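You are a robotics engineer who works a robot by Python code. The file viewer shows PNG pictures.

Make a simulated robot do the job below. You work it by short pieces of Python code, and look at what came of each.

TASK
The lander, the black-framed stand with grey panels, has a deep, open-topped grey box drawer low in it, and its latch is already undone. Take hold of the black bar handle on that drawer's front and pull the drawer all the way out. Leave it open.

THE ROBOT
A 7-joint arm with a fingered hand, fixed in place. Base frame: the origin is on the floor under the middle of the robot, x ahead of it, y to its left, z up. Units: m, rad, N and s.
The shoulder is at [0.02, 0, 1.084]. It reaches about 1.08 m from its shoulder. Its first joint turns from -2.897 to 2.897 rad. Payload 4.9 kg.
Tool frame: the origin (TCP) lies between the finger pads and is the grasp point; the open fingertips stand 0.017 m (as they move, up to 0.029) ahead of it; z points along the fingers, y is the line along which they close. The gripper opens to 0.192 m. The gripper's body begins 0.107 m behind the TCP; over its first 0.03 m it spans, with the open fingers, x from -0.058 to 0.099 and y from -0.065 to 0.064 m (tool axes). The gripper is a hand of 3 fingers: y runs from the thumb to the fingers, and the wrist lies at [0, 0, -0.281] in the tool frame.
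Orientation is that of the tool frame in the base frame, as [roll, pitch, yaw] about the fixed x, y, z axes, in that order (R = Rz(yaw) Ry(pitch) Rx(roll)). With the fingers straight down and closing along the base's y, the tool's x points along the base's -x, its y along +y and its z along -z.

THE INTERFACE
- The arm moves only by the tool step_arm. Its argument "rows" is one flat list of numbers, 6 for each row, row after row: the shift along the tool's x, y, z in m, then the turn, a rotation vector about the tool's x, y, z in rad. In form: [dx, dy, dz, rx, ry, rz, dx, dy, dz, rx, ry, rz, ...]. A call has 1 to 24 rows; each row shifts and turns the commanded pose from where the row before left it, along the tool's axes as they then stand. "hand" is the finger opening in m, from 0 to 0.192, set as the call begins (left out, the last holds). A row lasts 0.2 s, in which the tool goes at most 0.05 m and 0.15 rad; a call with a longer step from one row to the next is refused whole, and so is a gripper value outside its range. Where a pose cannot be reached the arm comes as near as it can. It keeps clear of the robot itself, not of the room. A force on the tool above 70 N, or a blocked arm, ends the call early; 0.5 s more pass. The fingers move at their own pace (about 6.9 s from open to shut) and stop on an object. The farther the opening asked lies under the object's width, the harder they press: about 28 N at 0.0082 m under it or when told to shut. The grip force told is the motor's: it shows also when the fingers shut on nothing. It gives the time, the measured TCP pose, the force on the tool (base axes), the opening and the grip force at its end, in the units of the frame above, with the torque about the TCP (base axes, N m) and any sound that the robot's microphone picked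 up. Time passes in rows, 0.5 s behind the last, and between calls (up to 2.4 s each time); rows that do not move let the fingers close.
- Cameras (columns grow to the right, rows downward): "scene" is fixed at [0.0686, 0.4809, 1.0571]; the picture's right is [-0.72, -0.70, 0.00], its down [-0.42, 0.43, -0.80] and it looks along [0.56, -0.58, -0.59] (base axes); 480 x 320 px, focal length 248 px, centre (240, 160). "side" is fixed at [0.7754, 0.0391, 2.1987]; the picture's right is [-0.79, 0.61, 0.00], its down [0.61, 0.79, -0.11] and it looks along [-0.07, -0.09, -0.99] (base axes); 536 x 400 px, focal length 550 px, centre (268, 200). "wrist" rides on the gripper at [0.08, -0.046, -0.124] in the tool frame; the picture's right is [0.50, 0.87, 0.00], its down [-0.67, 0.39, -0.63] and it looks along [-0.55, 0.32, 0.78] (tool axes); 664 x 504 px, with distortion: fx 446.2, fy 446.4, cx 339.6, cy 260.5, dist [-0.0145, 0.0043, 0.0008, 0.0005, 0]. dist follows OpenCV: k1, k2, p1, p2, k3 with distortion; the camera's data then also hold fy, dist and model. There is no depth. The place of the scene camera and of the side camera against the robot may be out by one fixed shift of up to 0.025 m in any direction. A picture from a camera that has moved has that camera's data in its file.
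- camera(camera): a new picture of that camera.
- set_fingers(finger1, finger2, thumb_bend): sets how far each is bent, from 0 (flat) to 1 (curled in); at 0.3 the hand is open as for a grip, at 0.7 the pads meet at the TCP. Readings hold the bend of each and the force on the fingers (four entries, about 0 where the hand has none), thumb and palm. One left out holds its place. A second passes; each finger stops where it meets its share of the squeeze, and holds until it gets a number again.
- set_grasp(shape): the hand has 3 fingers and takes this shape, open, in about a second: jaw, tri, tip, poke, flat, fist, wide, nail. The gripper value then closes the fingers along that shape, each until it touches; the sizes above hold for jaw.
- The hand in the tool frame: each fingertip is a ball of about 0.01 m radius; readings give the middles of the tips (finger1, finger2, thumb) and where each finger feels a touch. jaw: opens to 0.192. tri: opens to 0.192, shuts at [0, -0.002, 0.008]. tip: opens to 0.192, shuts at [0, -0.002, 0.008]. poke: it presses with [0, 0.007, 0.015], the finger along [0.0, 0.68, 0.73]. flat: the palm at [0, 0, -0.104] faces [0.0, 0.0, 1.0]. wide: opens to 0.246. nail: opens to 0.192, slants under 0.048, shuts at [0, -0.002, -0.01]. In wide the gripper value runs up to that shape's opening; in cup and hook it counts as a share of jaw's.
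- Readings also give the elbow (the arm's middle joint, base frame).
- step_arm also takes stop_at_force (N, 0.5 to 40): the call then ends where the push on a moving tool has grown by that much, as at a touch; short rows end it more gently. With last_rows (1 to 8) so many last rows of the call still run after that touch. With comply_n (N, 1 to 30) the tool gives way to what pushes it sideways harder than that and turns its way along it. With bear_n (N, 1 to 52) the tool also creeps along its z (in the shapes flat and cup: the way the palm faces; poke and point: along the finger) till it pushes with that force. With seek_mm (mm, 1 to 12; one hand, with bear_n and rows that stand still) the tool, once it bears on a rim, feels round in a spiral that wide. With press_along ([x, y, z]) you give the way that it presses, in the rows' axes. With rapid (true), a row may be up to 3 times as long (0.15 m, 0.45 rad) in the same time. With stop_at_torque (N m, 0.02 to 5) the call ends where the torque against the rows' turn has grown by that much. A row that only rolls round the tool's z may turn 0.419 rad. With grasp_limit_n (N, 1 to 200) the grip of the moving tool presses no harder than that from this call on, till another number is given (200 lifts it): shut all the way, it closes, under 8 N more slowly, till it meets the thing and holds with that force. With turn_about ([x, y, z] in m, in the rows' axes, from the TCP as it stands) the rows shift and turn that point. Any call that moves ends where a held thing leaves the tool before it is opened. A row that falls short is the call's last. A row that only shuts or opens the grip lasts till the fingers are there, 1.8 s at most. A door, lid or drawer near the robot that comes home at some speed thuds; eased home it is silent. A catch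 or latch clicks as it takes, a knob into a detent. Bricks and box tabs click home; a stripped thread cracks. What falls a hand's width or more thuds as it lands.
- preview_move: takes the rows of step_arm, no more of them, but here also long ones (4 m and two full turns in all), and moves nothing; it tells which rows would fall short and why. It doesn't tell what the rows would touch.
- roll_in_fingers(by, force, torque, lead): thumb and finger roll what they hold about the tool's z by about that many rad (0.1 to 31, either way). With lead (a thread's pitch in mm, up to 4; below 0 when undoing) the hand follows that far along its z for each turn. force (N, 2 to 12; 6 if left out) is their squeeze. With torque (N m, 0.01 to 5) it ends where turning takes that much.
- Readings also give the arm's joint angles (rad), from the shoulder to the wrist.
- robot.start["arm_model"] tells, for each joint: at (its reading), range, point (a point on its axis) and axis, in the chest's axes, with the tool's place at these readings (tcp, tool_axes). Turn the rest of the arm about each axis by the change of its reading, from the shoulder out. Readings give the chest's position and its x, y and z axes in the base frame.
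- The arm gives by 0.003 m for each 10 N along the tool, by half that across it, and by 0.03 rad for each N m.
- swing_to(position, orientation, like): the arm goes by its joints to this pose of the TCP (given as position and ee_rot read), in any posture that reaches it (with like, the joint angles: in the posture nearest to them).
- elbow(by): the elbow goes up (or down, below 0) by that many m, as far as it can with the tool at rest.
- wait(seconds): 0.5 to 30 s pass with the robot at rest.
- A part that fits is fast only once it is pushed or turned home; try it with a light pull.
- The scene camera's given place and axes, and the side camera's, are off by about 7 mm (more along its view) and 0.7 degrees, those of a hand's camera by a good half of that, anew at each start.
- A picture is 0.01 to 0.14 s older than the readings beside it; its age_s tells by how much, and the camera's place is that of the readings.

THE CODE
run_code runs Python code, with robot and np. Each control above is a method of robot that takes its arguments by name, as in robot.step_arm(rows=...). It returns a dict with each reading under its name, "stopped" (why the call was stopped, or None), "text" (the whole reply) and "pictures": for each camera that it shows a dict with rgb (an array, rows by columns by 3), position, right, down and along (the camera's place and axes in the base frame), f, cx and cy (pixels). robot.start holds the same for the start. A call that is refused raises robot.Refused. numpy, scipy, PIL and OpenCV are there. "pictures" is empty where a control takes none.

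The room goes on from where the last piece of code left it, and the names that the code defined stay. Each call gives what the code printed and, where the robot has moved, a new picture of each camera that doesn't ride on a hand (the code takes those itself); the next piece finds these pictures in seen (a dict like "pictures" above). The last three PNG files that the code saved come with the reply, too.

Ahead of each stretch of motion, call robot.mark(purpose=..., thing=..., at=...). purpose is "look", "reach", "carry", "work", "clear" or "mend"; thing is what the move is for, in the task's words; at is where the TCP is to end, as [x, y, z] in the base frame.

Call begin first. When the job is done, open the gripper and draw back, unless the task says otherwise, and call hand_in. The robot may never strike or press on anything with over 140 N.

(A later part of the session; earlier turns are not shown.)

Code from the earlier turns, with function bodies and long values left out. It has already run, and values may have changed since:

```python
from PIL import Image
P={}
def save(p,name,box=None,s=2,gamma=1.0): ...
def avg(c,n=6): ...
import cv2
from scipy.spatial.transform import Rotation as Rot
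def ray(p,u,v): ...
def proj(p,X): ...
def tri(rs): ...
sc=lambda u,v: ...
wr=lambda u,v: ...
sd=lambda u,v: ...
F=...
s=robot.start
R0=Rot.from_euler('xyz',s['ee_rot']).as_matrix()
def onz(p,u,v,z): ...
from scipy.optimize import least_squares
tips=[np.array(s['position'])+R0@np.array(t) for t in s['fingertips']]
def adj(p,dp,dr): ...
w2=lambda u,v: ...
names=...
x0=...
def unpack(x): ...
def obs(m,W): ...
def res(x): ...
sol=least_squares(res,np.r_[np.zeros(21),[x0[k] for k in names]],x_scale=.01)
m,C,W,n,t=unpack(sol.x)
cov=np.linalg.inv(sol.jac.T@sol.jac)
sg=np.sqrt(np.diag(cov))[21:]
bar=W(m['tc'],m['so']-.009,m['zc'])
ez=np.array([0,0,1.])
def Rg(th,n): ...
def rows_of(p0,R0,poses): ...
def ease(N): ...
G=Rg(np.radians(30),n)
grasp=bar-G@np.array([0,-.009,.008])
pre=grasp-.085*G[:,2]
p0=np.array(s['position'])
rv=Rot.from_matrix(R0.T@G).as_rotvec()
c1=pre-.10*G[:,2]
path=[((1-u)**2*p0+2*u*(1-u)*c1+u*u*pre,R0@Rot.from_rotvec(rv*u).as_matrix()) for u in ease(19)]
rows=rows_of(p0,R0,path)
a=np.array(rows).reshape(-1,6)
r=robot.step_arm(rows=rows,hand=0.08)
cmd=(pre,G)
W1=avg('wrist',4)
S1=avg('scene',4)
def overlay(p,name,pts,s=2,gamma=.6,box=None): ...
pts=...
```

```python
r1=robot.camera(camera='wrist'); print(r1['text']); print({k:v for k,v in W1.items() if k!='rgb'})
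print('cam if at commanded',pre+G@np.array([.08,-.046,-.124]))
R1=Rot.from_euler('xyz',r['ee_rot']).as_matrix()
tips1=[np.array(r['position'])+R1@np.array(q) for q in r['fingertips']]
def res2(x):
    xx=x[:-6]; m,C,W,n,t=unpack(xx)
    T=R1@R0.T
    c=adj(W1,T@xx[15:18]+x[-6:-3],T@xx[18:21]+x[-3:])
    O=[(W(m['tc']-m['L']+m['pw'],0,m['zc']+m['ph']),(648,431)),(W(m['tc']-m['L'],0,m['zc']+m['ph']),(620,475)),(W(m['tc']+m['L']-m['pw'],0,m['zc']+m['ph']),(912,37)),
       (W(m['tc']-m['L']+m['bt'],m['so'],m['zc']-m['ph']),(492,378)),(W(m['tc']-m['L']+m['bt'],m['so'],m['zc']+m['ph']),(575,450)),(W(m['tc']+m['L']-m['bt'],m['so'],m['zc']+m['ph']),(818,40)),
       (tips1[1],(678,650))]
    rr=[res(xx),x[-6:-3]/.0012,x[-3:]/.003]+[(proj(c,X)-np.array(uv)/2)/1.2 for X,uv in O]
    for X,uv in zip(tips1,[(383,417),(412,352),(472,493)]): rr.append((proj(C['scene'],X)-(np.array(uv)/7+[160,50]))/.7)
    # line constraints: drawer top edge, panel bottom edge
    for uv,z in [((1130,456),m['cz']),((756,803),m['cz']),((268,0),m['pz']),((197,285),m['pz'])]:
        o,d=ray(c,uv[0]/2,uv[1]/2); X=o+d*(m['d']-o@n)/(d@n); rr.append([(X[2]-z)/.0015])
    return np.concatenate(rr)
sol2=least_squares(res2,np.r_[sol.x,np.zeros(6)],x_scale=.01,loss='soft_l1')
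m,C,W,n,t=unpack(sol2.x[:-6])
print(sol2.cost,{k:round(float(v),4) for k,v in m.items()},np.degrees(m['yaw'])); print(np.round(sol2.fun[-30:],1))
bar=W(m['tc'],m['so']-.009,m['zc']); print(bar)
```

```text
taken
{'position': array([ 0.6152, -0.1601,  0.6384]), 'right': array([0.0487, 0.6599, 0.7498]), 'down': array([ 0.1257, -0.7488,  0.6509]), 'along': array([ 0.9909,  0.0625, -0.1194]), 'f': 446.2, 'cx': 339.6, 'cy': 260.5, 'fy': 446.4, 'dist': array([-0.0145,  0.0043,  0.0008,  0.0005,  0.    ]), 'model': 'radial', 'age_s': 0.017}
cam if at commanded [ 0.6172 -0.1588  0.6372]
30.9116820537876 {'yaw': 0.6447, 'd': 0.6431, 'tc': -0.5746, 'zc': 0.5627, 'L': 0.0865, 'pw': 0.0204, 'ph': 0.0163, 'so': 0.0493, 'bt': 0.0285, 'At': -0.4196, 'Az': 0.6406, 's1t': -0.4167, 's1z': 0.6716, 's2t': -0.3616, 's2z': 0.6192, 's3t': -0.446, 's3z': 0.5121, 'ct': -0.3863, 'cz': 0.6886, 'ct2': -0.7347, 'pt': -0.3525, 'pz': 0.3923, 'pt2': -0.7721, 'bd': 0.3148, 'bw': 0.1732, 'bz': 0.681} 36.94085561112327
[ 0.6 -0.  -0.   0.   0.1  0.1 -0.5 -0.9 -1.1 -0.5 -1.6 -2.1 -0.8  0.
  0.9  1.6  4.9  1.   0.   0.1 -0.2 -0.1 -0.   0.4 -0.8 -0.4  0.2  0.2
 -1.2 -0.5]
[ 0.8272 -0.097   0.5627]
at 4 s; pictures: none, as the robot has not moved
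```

```python
G2=Rg(np.radians(30),n)
grasp=bar-G2@np.array([0,-.005,-.008])
c1=bar-G2@np.array([0,-.013,.012])
path=[((1-u)**2*pre+2*u*(1-u)*c1+u*u*grasp,G2) for u in [.04,.12,.22,.33,.45,.58,.72,.86,1]]
robot.mark(purpose='reach',thing='black bar handle of the drawer',at=[float(v) for v in grasp])
r=robot.step_arm(rows=rows_of(*cmd,path),hand=0.068); cmd=(grasp,G2)
print(grasp); print(r['text'])
def rel(r):
    R=Rot.from_euler('xyz',r['ee_rot']).as_matrix()
    for q in r['fingertips']:
        X=np.array(r['position'])+R@np.array(q)-bar; print('tip t,n,z from bar',np.array([X@t,X@n,X[2]]))
rel(r)
W2=avg('wrist',3); S2=avg('scene',4)
save(W2,'wrist.png',s=1.5,gamma=.6); save(S2,'scene.png',box=(160,70,280,160),s=9,gamma=.6)
```

```text
[ 0.8347 -0.0913  0.5631]
time_s: 6.5
position: [0.8335, -0.0904, 0.5635]
ee_rot: [2.1, -0.006, 2.218]
wrist_force: [0.3, -0.1, -0.9]
wrist_torque: [0.0, -0.03, 0.03]
opening: 0.0678
grip_force: 0.1
shape: jaw
bend: [0.56, 0.56, 0.56]
finger forces: [0.1, 0.0, 0.1, 0.0, 0.0, 0.0]
fingertips: [[0.0387, 0.0224, 0.0084], [-0.038, 0.0217, 0.0078], [-0.0001, -0.0429, 0.0079]]
joint angles: [0.349, 1.662, 0.161, 0.401, 1.412, 0.826, -2.0]
elbow: [0.3481, -0.1161, 0.9838]
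joints allow a turn about the tool's z of: [5.061, -1.047]
chest position: [-0.0014, 0.0008, 1.0835]
chest axes: [[1.0, 0.0, -0.0001], [0.0, 1.0, 0.0], [0.0001, 0.0, 1.0]]
tip t,n,z from bar [0.0401 0.0275 0.0161]
tip t,n,z from bar [-0.0366  0.0268  0.0153]
tip t,n,z from bar [ 0.0015 -0.0058 -0.0403]
at 6 s; pictures: scene, side, wrist.png, scene.png
```

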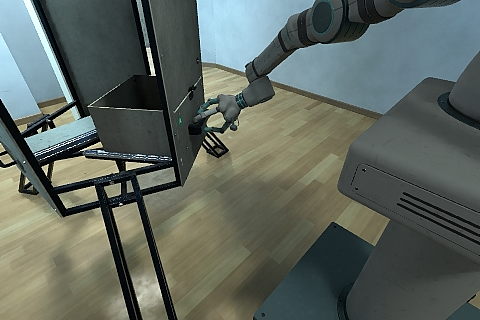

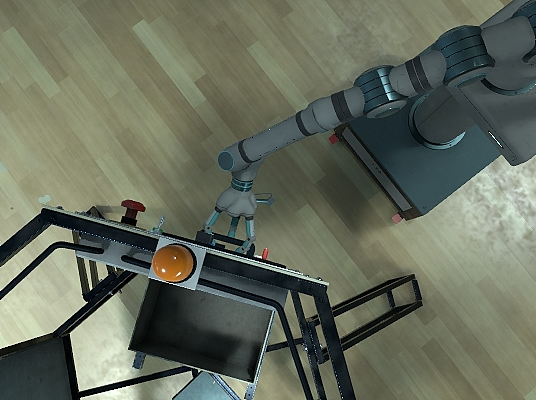

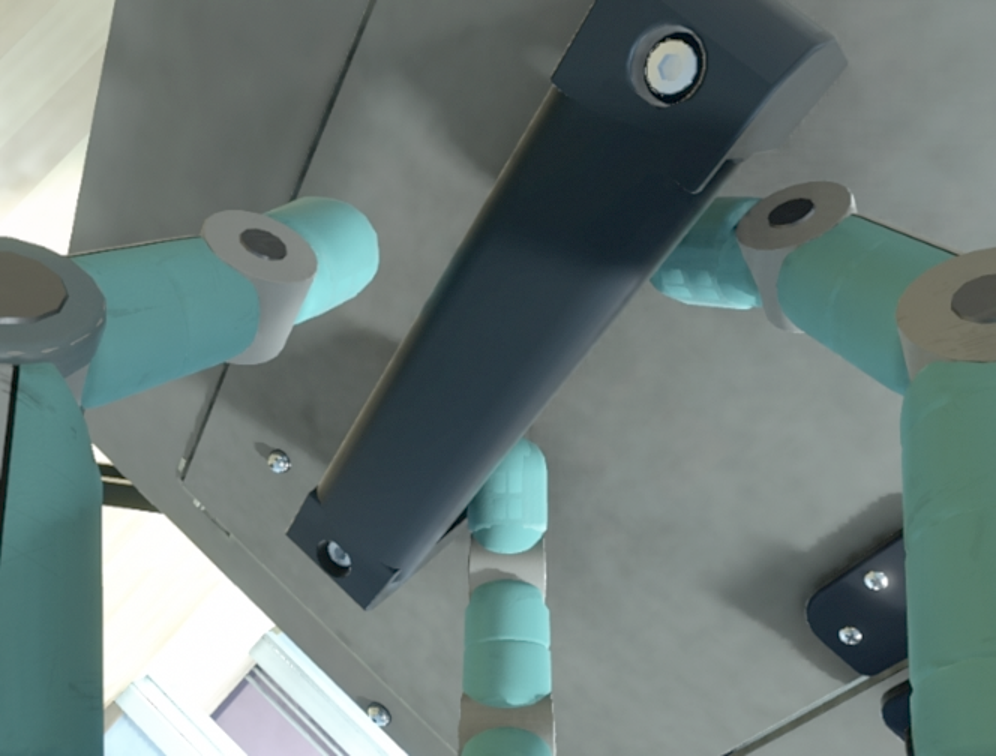

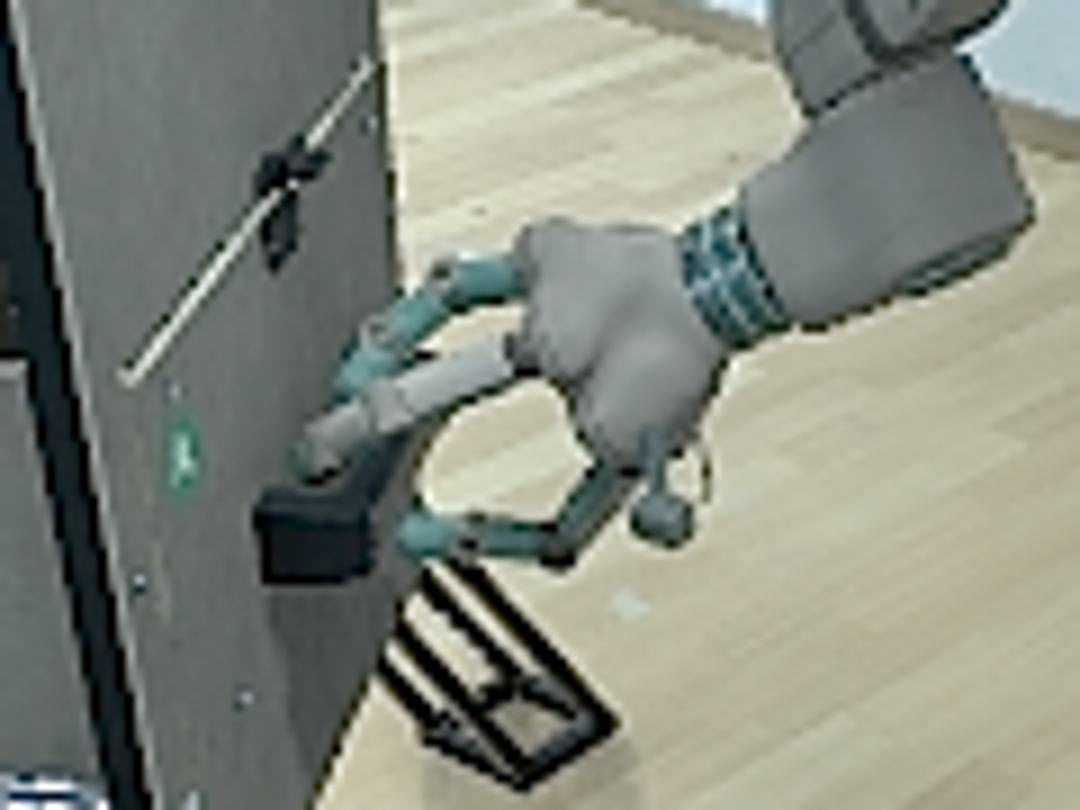

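```python
r=robot.step_arm(rows=[0]*6,hand=0.0)
print(r['text']); rel(r)
W3=avg('wrist',3); S3=avg('scene',4)
save(W3,'wrist.png',s=1.5,gamma=.6); save(S3,'scene.png',box=(160,70,280,160),s=9,gamma=.6)
```

```text
time_s: 9.6
position: [0.8341, -0.09, 0.5645]
ee_rot: [2.103, -0.003, 2.218]
wrist_force: [4.4, 3.3, 1.5]
mean force: [2.29, 1.82, 1.25]
wrist_torque: [-0.1, 0.09, 0.03]
opening: 0.0208
grip_force: 27.7
shape: jaw
bend: [0.71, 0.71, 0.62]
finger forces: [8.1, 8.3, 0.0, 0.0, 24.7, 0.1]
fingertips: [[0.0056, 0.0038, 0.0058], [-0.0071, 0.0044, 0.0063], [-0.0002, -0.0283, 0.0071]]
touch: [[0.0253, 0.0066, -0.0125], [-0.0247, 0.0069, -0.0117], [-0.0004, -0.0254, 0.0001]]
joint angles: [0.347, 1.663, 0.157, 0.401, 1.407, 0.822, -1.993]
elbow: [0.3481, -0.1161, 0.9832]
joints allow a turn about the tool's z of: [5.061, -1.047]
chest position: [-0.0014, 0.0008, 1.0835]
chest axes: [[1.0, 0.0, -0.0001], [0.0, 1.0, 0.0], [0.0001, 0.0, 1.0]]
tip t,n,z from bar [0.007  0.0166 0.0021]
tip t,n,z from bar [-0.0057  0.0174  0.0023]
tip t,n,z from bar [ 0.0013  0.0015 -0.0262]
at 10 s; pictures: scene, side, wrist.png, scene.png
```

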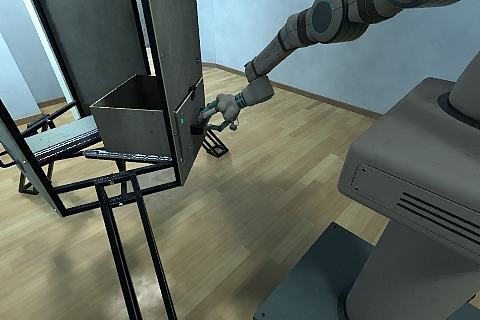

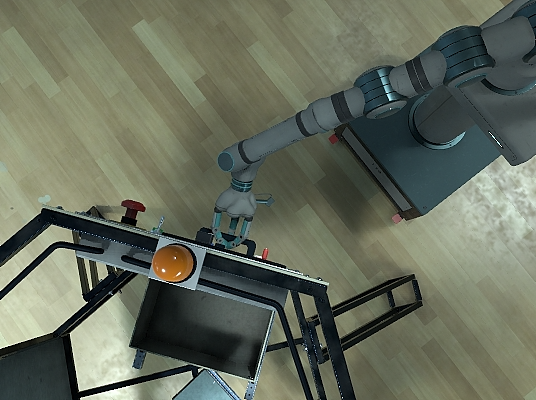

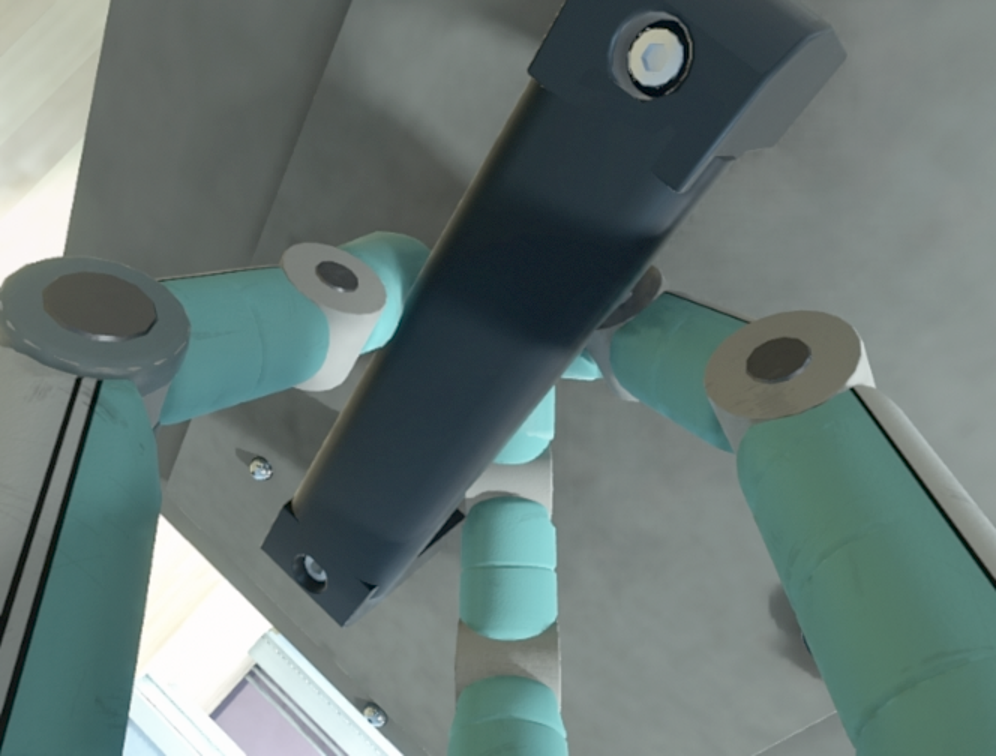

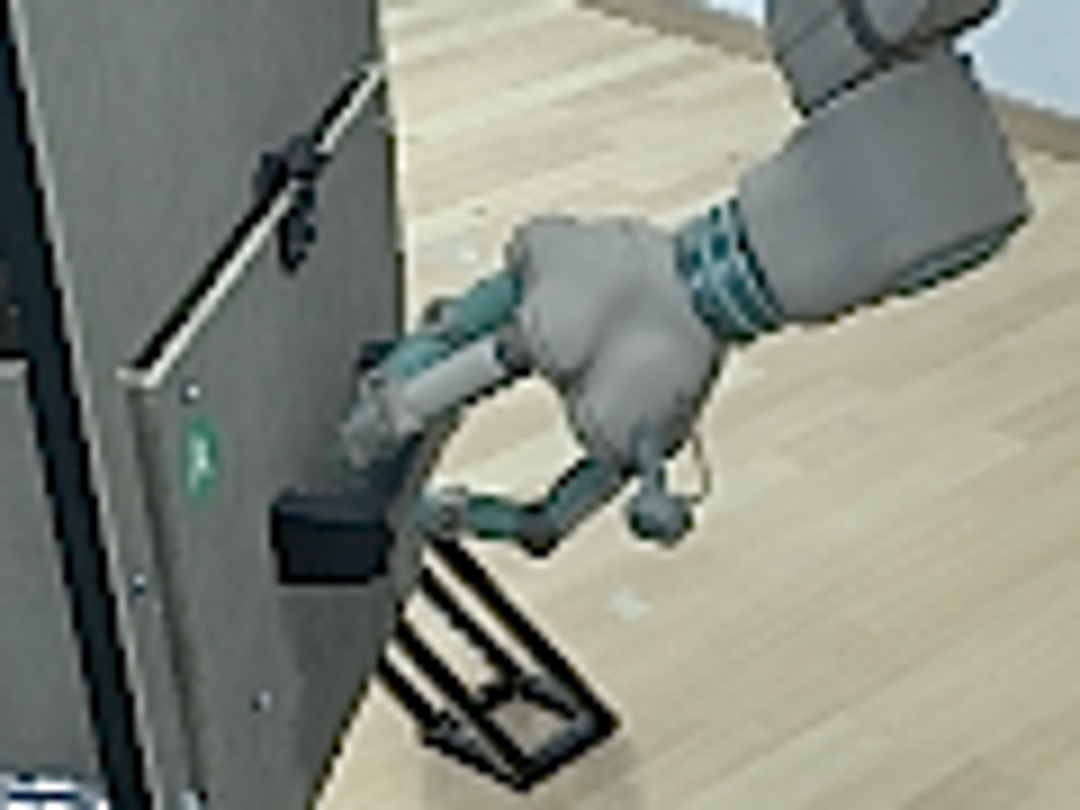

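```python
path=[(grasp-n*.36*k/24,G2) for k in range(1,25)]
robot.mark(purpose='work',thing='grey box drawer, pulled all the way out by its black bar handle',at=[float(v) for v in grasp-.29*n])
r=robot.step_arm(rows=rows_of(*cmd,path),stop_at_force=15)
print(r['text'])
d=np.array(r['position'])-grasp; f=np.array(r['wrist_force']); print('moved t,n,z',d@t,d@n,d[2],'force',f@t,f@n,f[2])
W4=avg('wrist',3); S4=avg('scene',4); D4=avg('side',4)
save(W4,'wrist.png',s=1.5,gamma=.6); save(S4,'scene.png',box=(60,40,360,220),s=4.5,gamma=.6); save(D4,'side.png',box=(100,80,400,400),s=3.5,gamma=.6)
```

```text
time_s: 20.8
position: [0.6349, -0.2403, 0.5631]
ee_rot: [2.105, 0.003, 2.22]
wrist_force: [5.7, 4.0, -1.2]
wrist_torque: [-0.16, 0.11, 0.0]
opening: 0.0202
grip_force: 27.9
shape: jaw
bend: [0.71, 0.71, 0.62]
finger forces: [13.8, 13.3, 0.0, 0.0, 25.0, 0.0]
fingertips: [[0.0052, 0.003, 0.0049], [-0.0067, 0.0027, 0.0046], [0.0, -0.0263, 0.0068]]
touch: [[0.0251, 0.006, -0.015], [-0.0255, 0.0058, -0.0149], [0.0002, -0.0244, -0.0026]]
joint angles: [0.721, 1.316, 0.4, 0.801, 1.388, 1.031, -2.412]
elbow: [0.2818, -0.2286, 1.067]
joints allow a turn about the tool's z of: [5.411, -0.524]
chest position: [-0.0014, 0.0008, 1.0835]
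chest axes: [[1.0, 0.0, -0.0001], [0.0, 1.0, 0.0], [0.0001, 0.0, 1.0]]
stopped in row 18: the force on the tool changed by as much as was asked; the commanded pose now lies on the row's line, as far along as the tool got
moved t,n,z 0.000987945648681241 -0.24925643584822446 2.4964863764243006e-05 force -0.22861944195064732 6.9597222035625945 -1.2
at 21 s; pictures: scene, side, wrist.png, scene.png, side.png
```

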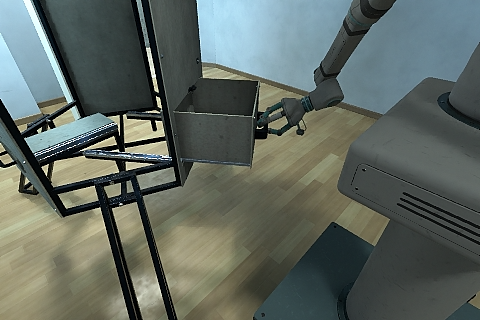

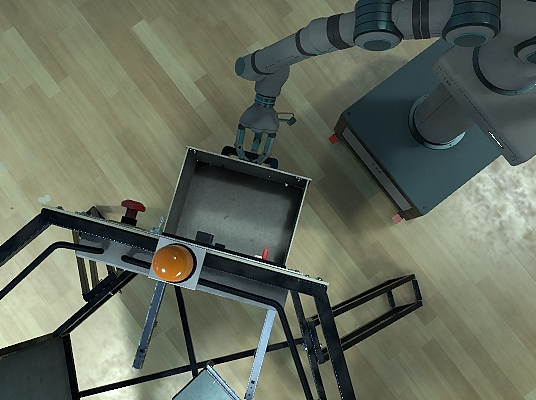

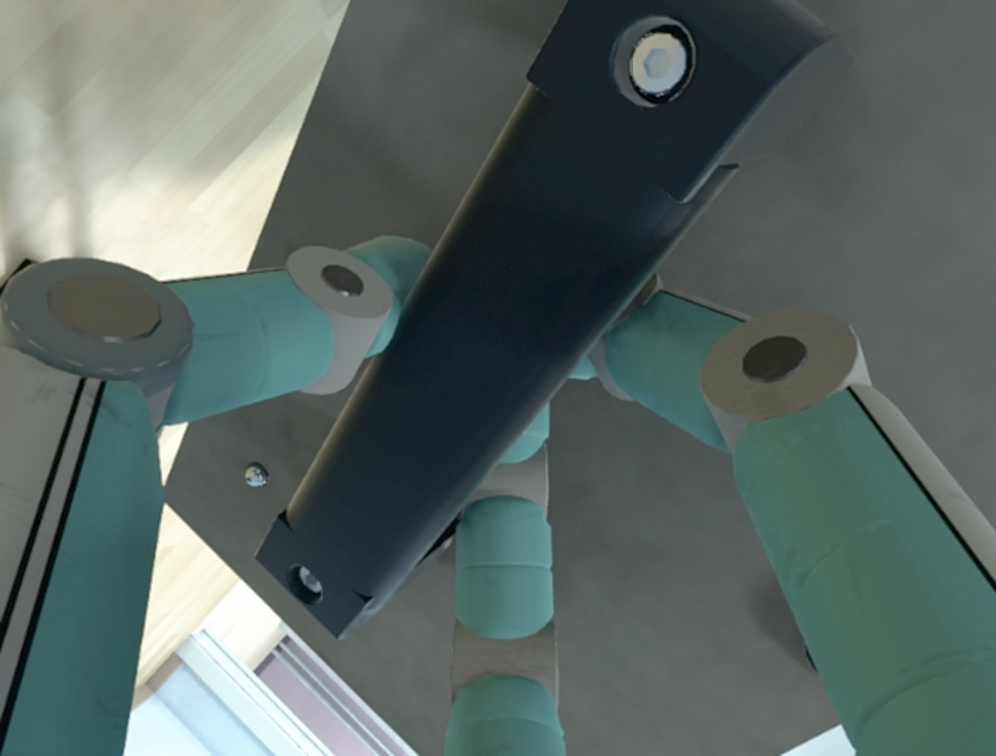

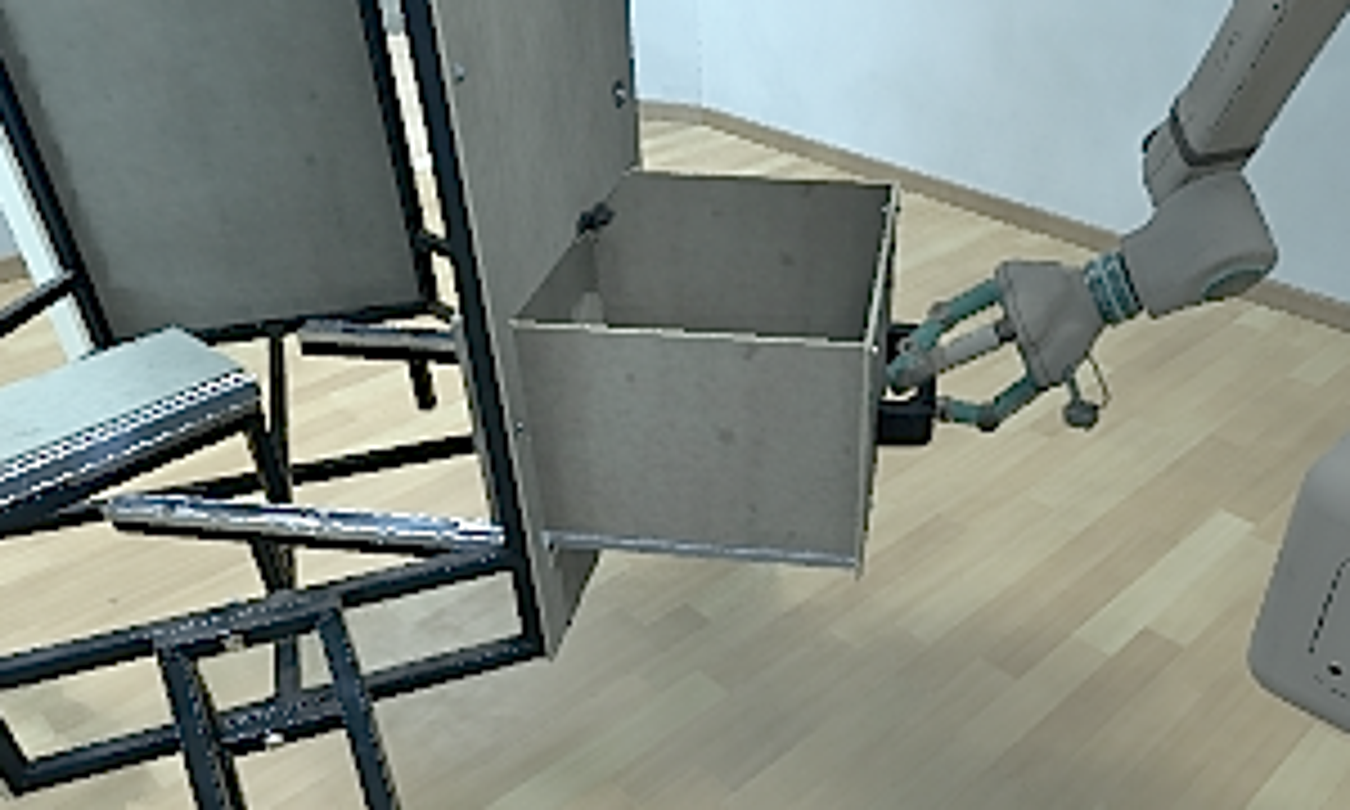

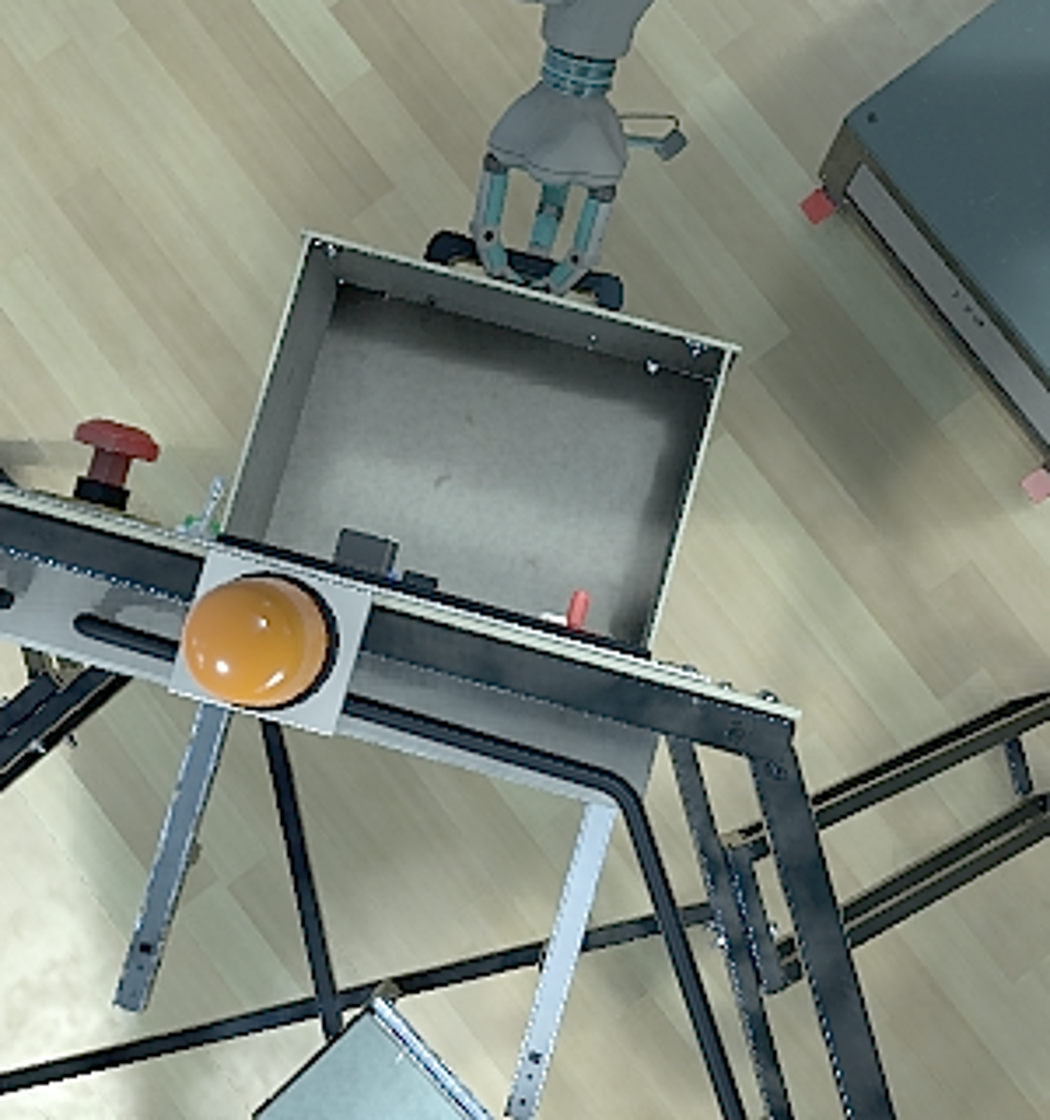

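```python
v=G2.T@(-n)*.003
r5=robot.step_arm(rows=[float(v[0]),float(v[1]),float(v[2]),0,0,0]*20,stop_at_force=25)
print(r5['text'])
d=np.array(r5['position'])-grasp; f=np.array(r5['wrist_force']); print('moved t,n,z',d@t,d@n,d[2],'force',f@t,f@n,f[2])
W5=avg('wrist',3); S5=avg('scene',4); D5=avg('side',4)
save(W5,'wrist.png',s=1.5,gamma=.6); save(S5,'scene.png',box=(60,40,360,220),s=4.5,gamma=.6); save(D5,'side.png',box=(100,80,400,400),s=3.5,gamma=.6)
```

```text
time_s: 22.4
position: [0.637, -0.2401, 0.5626]
ee_rot: [2.104, 0.0, 2.219]
wrist_force: [9.1, 5.5, -2.8]
wrist_torque: [-0.04, 0.11, 0.06]
opening: 0.02
grip_force: 28.4
shape: jaw
bend: [0.72, 0.71, 0.62]
finger forces: [13.3, 12.7, 0.1, 0.0, 25.4, 0.0]
fingertips: [[0.0058, 0.0022, 0.005], [-0.0074, 0.0023, 0.0051], [0.0001, -0.0251, 0.0064]]
touch: [[0.0262, 0.0061, -0.0162], [-0.0265, 0.0065, -0.0164], [0.0, -0.0244, -0.0059]]
joint angles: [0.717, 1.319, 0.401, 0.796, 1.389, 1.03, -2.41]
elbow: [0.2812, -0.2286, 1.0593]
joints allow a turn about the tool's z of: [5.411, -0.524]
chest position: [-0.0013, 0.0008, 1.0835]
chest axes: [[1.0, 0.0, -0.0002], [0.0, 1.0, 0.0], [0.0002, 0.0, 1.0]]
stopped in row 6: the force on the tool changed by as much as was asked; the commanded pose now lies on the row's line, as far along as the tool got
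moved t,n,z -0.00011428271740606518 -0.247457799523396 -0.00047503513623581295 force -1.0731019860772406 10.578679129620912 -2.8
at 22 s; pictures: scene, side, wrist.png, scene.png, side.png
```

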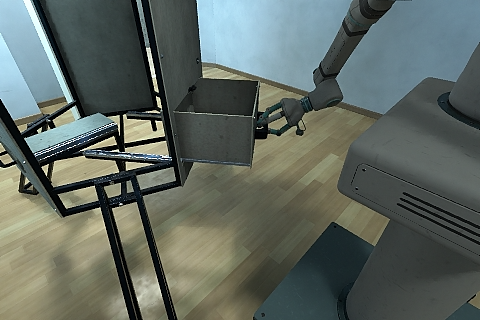

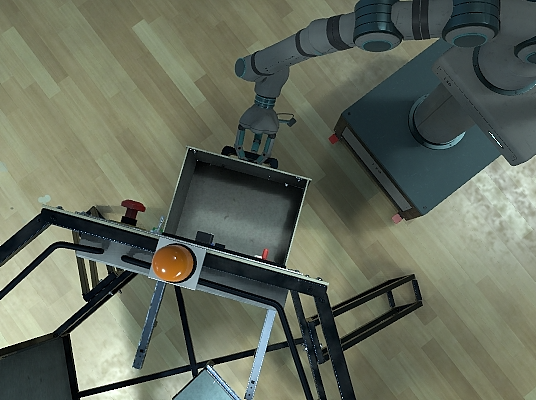

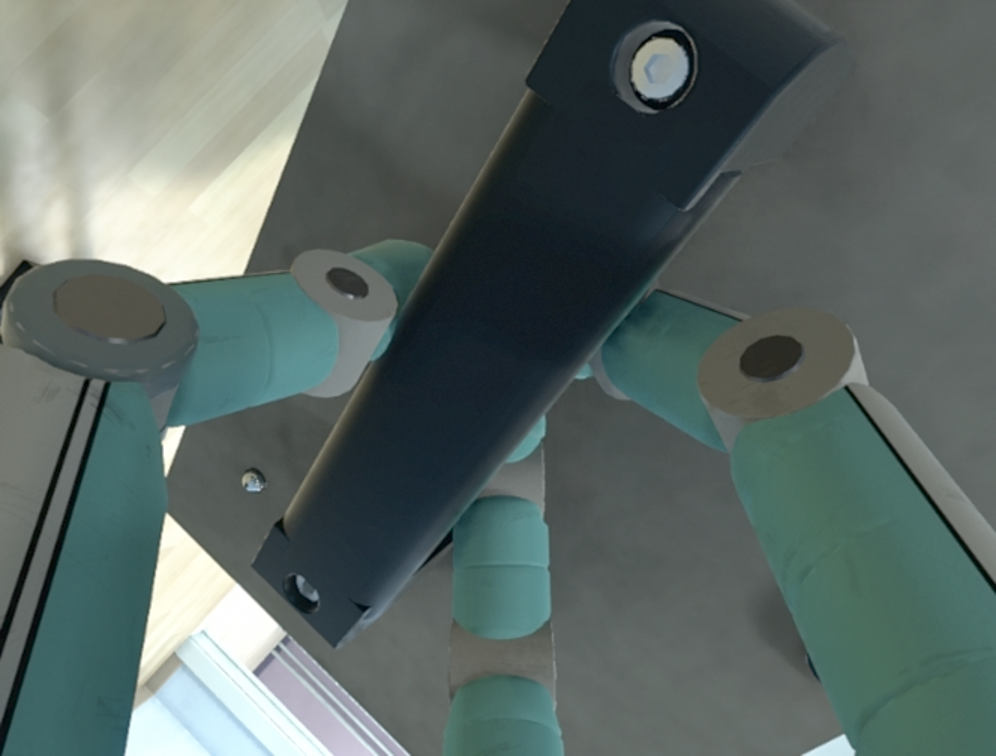

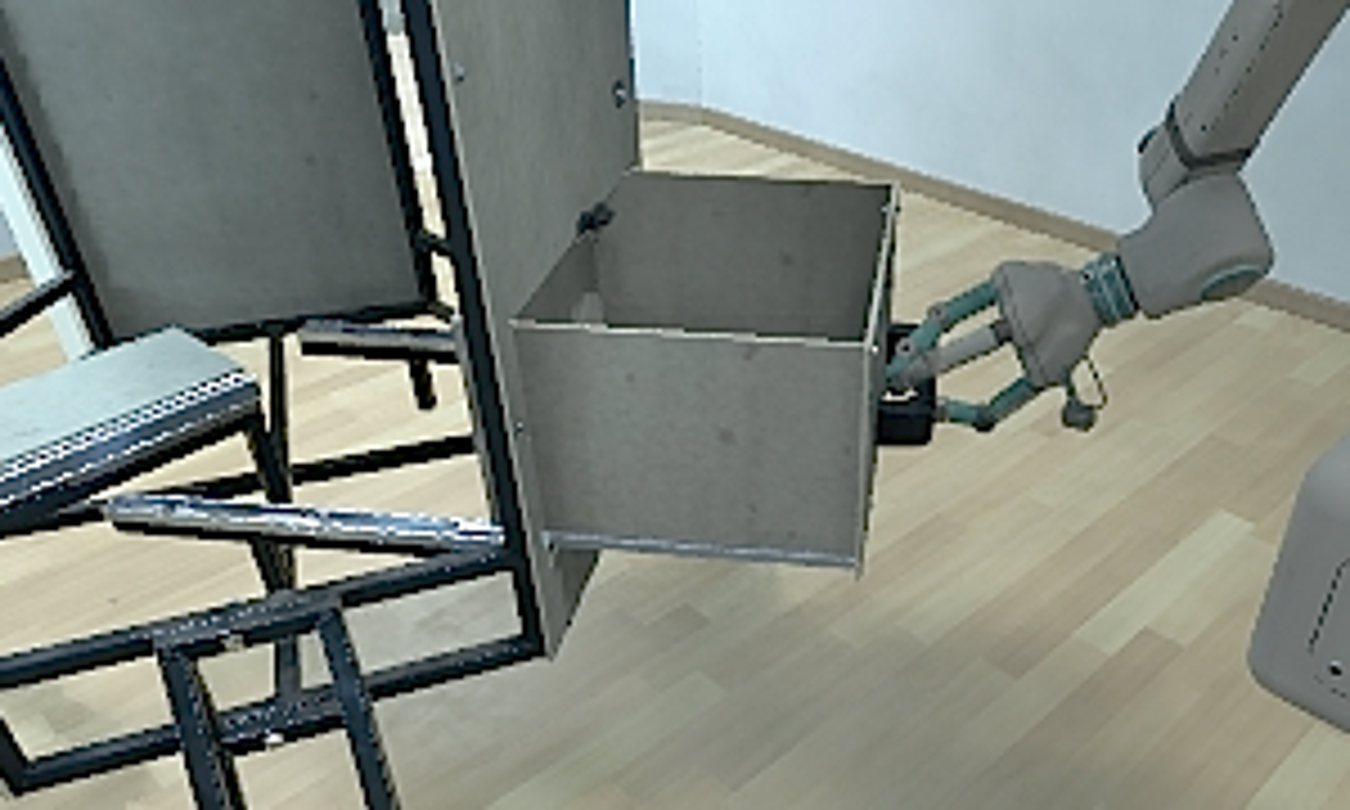

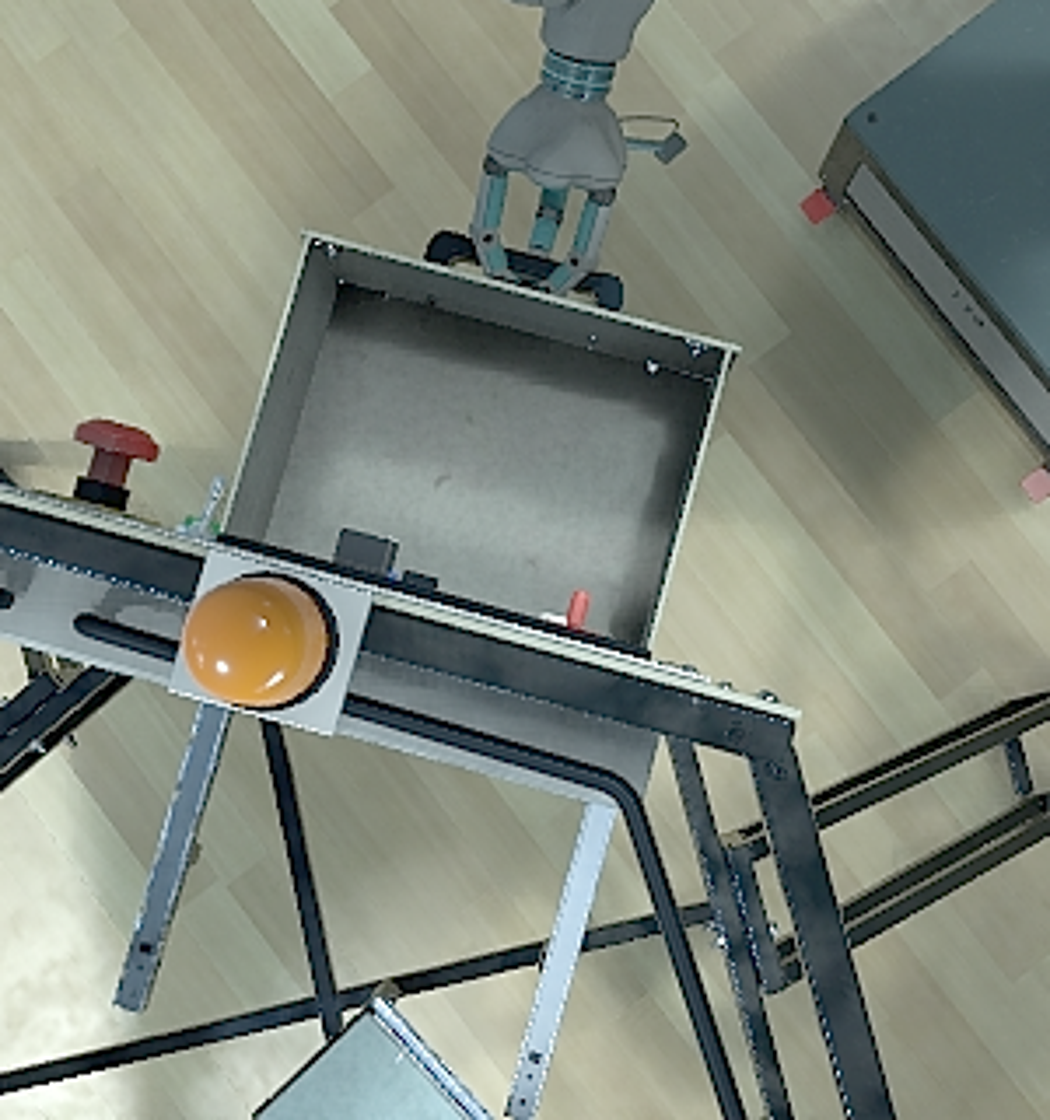

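```python
def travel(p,O):
    f=lambda x: np.concatenate([proj(p,X-n*x[0]+t*x[1]+ez*x[2])-np.array(uv)/1.5 for X,uv in O])
    so=least_squares(f,[np.dot(grasp+G2@np.array([.08,-.046,-.124])-p['position'],n),0,0],x_scale=.001); return so.x,np.abs(so.fun).max()
Xs=[W(m['tc']+m['L']-m['bt'],m['so'],m['zc']-m['ph']),W(m['tc']+m['L']-m['bt'],m['so'],m['zc']+m['ph']),W(m['tc']-m['L']+m['bt'],m['so'],m['zc']-m['ph']),W(m['tc']-m['L']+m['bt'],m['so'],m['zc']+m['ph'])]
a=travel(W2,list(zip(Xs,[(551,80),(695,192),(316,487),(398,569)]))); b=travel(W5,list(zip(Xs,[(526,85),(686,210),(281,517),(370,607)])))
print(a,b,'travel',b[0][0]-a[0][0])
pc=np.array(r5['position'])-.003*n
q1=grasp-n*(b[0][0]-a[0][0]+.001)+.002*ez
end=q1-.12*G2[:,2]+.006*G2[:,1]
c1=q1-.025*G2[:,2]+.007*G2[:,1]
path=[(pc+(q1-pc)*k/13,G2) for k in range(1,14)]+[((1-u)**2*q1+2*u*(1-u)*c1+u*u*end,G2) for u in [.06,.15,.26,.38,.5,.62,.73,.83,.91,.97,1]]
rows=rows_of(pc,G2,path); print(np.array(rows).reshape(-1,6)[:,:3])
print(robot.preview_move(rows=rows)['text'])
```

```text
(array([-0.0027,  0.0015, -0.0033]), np.float64(4.115668700122171)) (array([ 0.2588, -0.0001, -0.004 ]), np.float64(4.02221557797796)) travel 0.2615300673482239
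[[ 0.     -0.0003 -0.0009]
 [ 0.     -0.0003 -0.0009]
 [ 0.     -0.0003 -0.0009]
 [ 0.     -0.0003 -0.0009]
 [ 0.     -0.0003 -0.0009]
 [ 0.     -0.0003 -0.0009]
 [ 0.     -0.0003 -0.0009]
 [ 0.     -0.0003 -0.0009]
 [ 0.     -0.0003 -0.0009]
 [ 0.     -0.0003 -0.0009]
 [ 0.     -0.0003 -0.0009]
 [ 0.     -0.0003 -0.0009]
 [ 0.     -0.0003 -0.0009]
 [ 0.      0.0008 -0.0033]
 [-0.      0.0011 -0.0058]
 [-0.      0.0012 -0.0087]
 [-0.      0.0011 -0.0114]
 [ 0.      0.0008 -0.0134]
 [-0.      0.0006 -0.0154]
 [ 0.      0.0004 -0.0159]
 [-0.      0.0002 -0.0159]
 [-0.      0.     -0.0137]
 [ 0.     -0.0001 -0.0109]
 [-0.     -0.0001 -0.0056]]
every row is in reach
fingertips at the last pose, as now bent (base frame): [[0.544, -0.301, 0.632], [0.552, -0.311, 0.632], [0.537, -0.313, 0.608]]
at 22 s; pictures: scene, side
```

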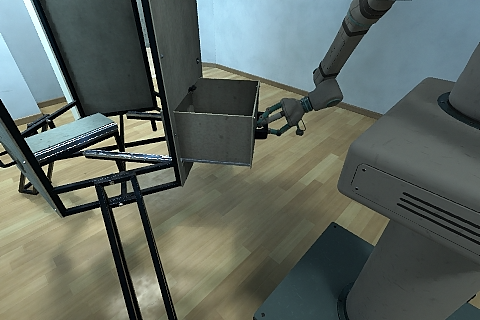

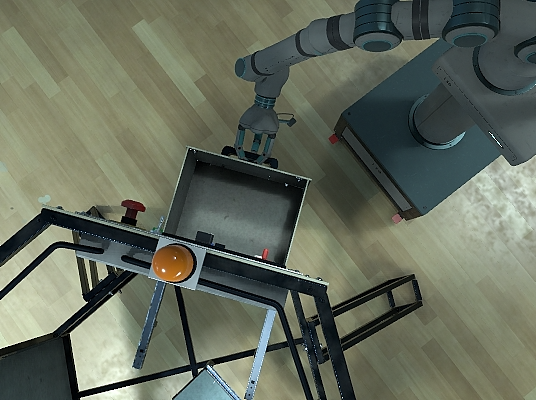

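```python
robot.mark(purpose='clear',thing='black bar handle of the drawer',at=[float(v) for v in end])
r6=robot.step_arm(rows=rows,hand=0.192)
print(r6['text'])
W6=avg('wrist',3); S6=avg('scene',4); D6=avg('side',4)
save(W6,'wrist.png',s=1.5,gamma=.6); save(S6,'scene.png',box=(60,40,360,220),s=4.5,gamma=.6); save(D6,'side.png',box=(100,80,400,400),s=3.5,gamma=.6)
def shift(A,B,box):
    x0,y0,x1,y1=box
    a=A['rgb'][y0:y1,x0:x1].mean(2).astype(np.float32); b=B['rgb'][y0:y1,x0:x1].mean(2).astype(np.float32)
    return cv2.findTransformECC(a,b,np.eye(2,3,dtype=np.float32),cv2.MOTION_TRANSLATION)[1][:,2]
print('drawer shift px',shift(D5,D6,(175,138,210,175)),shift(D5,D6,(290,168,322,200)))
print('lander shift px since start',shift(P['side'],D6,(30,190,150,260)),shift(P['side'],D6,(330,265,430,360)))
```

```text
time_s: 29.5
position: [0.5439, -0.3093, 0.6319]
ee_rot: [2.095, -0.003, 2.215]
wrist_force: [-0.1, 0.8, 0.2]
wrist_torque: [-0.02, 0.01, 0.01]
opening: 0.1917
grip_force: 0.0
shape: jaw
bend: [0.3, 0.3, 0.3]
finger forces: [0.1, 0.0, 0.1, 0.1, 0.1, 0.1]
fingertips: [[0.0922, 0.0525, 0.008], [-0.0922, 0.0537, 0.0084], [0.0004, -0.1058, 0.0081]]
joint angles: [0.908, 1.082, 0.463, 0.988, 1.264, 1.136, -2.459]
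elbow: [0.2295, -0.2701, 1.1323]
joints allow a turn about the tool's z of: [5.411, -0.524]
chest position: [-0.0014, 0.0008, 1.0835]
chest axes: [[1.0, 0.0, -0.0001], [0.0, 1.0, 0.0], [0.0001, 0.0, 1.0]]
drawer shift px [-1.6678  6.171 ] [-1.6884  6.3331]
lander shift px since start [ 0.0259 -0.0132] [ 0.075  -0.0061]
at 29 s; pictures: scene, side, wrist.png, scene.png, side.png
```

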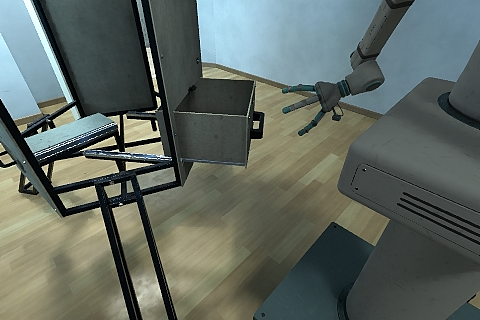

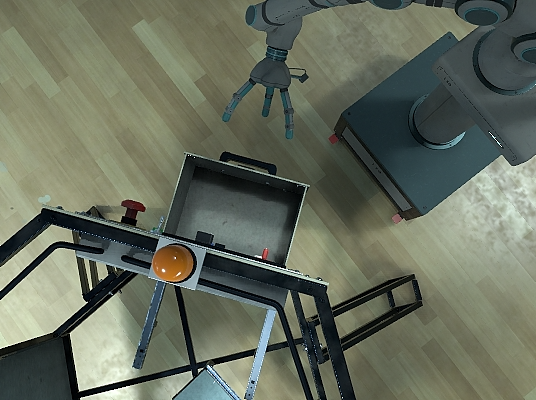

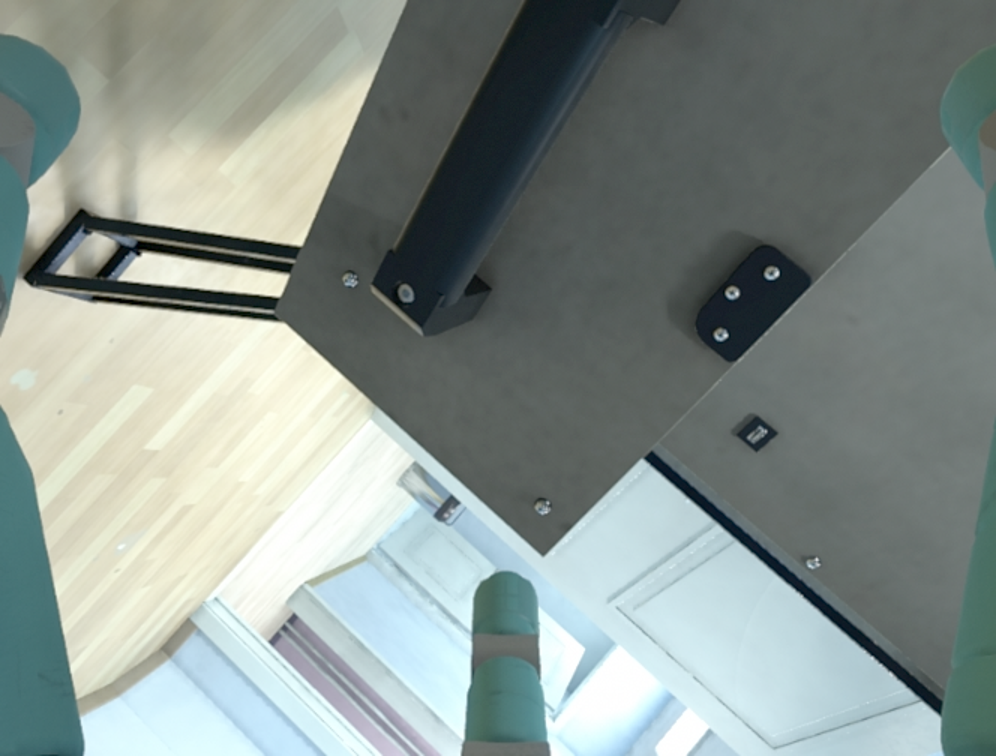

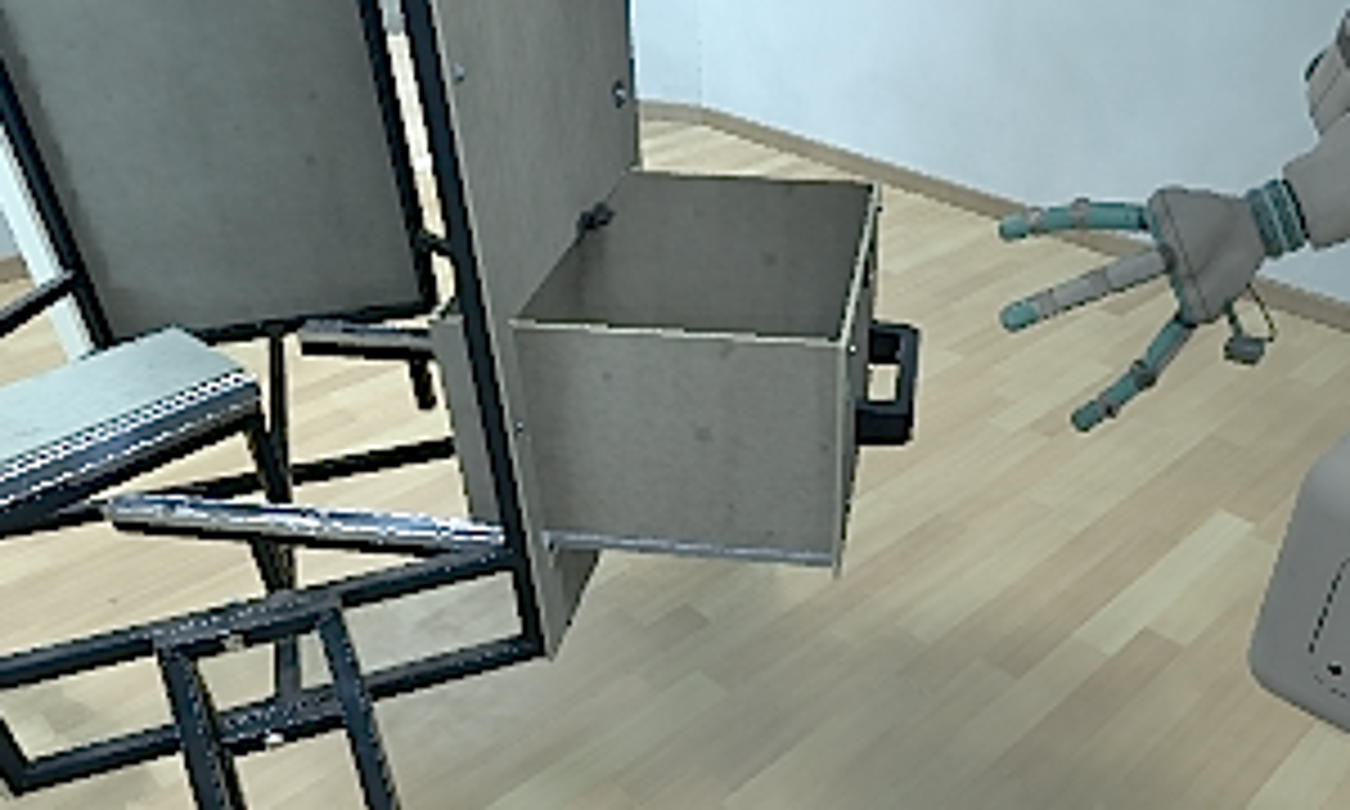

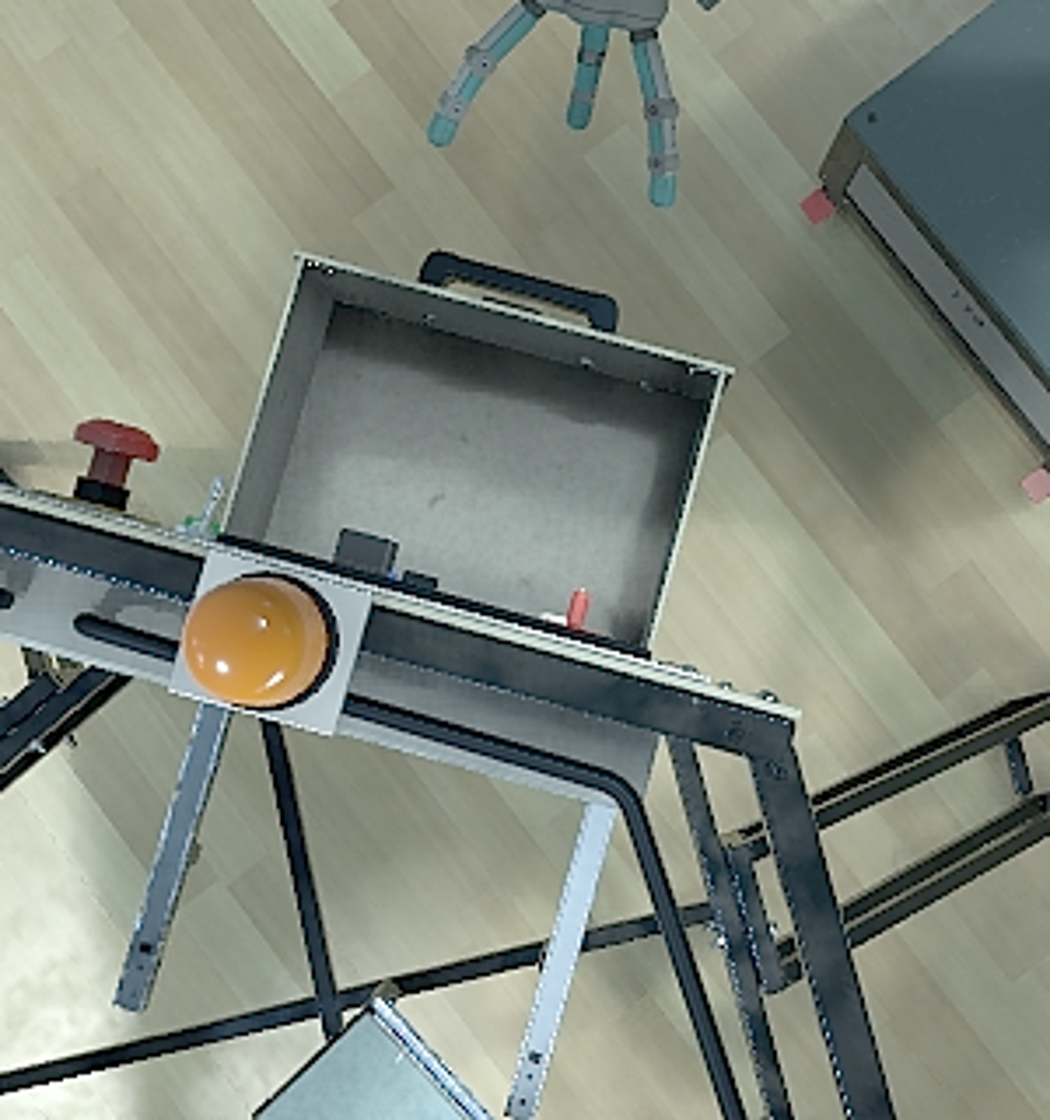

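```python
D7=avg('side',4); print('still moving? px',shift(D6,D7,(175,142,210,180)))
c=travel(W6,[(Xs[1],(603,30)),(Xs[2],(389,250)),(Xs[3],(444,295)),(W(m['tc']-m['L']+m['pw'],0,m['zc']+m['ph']),(492,289)),(W(m['tc']+m['L']-m['pw'],0,m['zc']+m['ph']),(667,24))]); print(c)
u=np.array([188,146.]); back=(onz(C['side'],*(u+[-1.68,6.25]),.688)-onz(C['side'],*u,.688))@n; print('back',back)
tr=.2615-back
g2=grasp-n*(tr+.001)
c1=g2-.02*G2[:,2]+.008*G2[:,1]
path=[((1-u)**2*end+2*u*(1-u)*c1+u*u*g2,G2) for u in (0.5*ease(24)+0.5*(np.arange(1,25)/24)**1.6)]
rows=rows_of(end,G2,path); print(end,g2,np.array(rows).reshape(-1,6)[:,2])
```

```text
still moving? px [-0.0069  0.0026]
(array([ 0.2435, -0.0001, -0.0011]), np.float64(4.315056134857343))
back 0.018179366200298613
[ 0.5442 -0.3097  0.6303] [ 0.6394 -0.2381  0.5631] [0.0013 0.0031 0.0046 0.0058 0.0068 0.0076 0.0081 0.0085 0.0087 0.0087
 0.0086 0.0083 0.008  0.0075 0.0069 0.0063 0.0057 0.005  0.0043 0.0037
 0.0031 0.0025 0.002  0.0015]
at 29 s; pictures: none, as the robot has not moved
```

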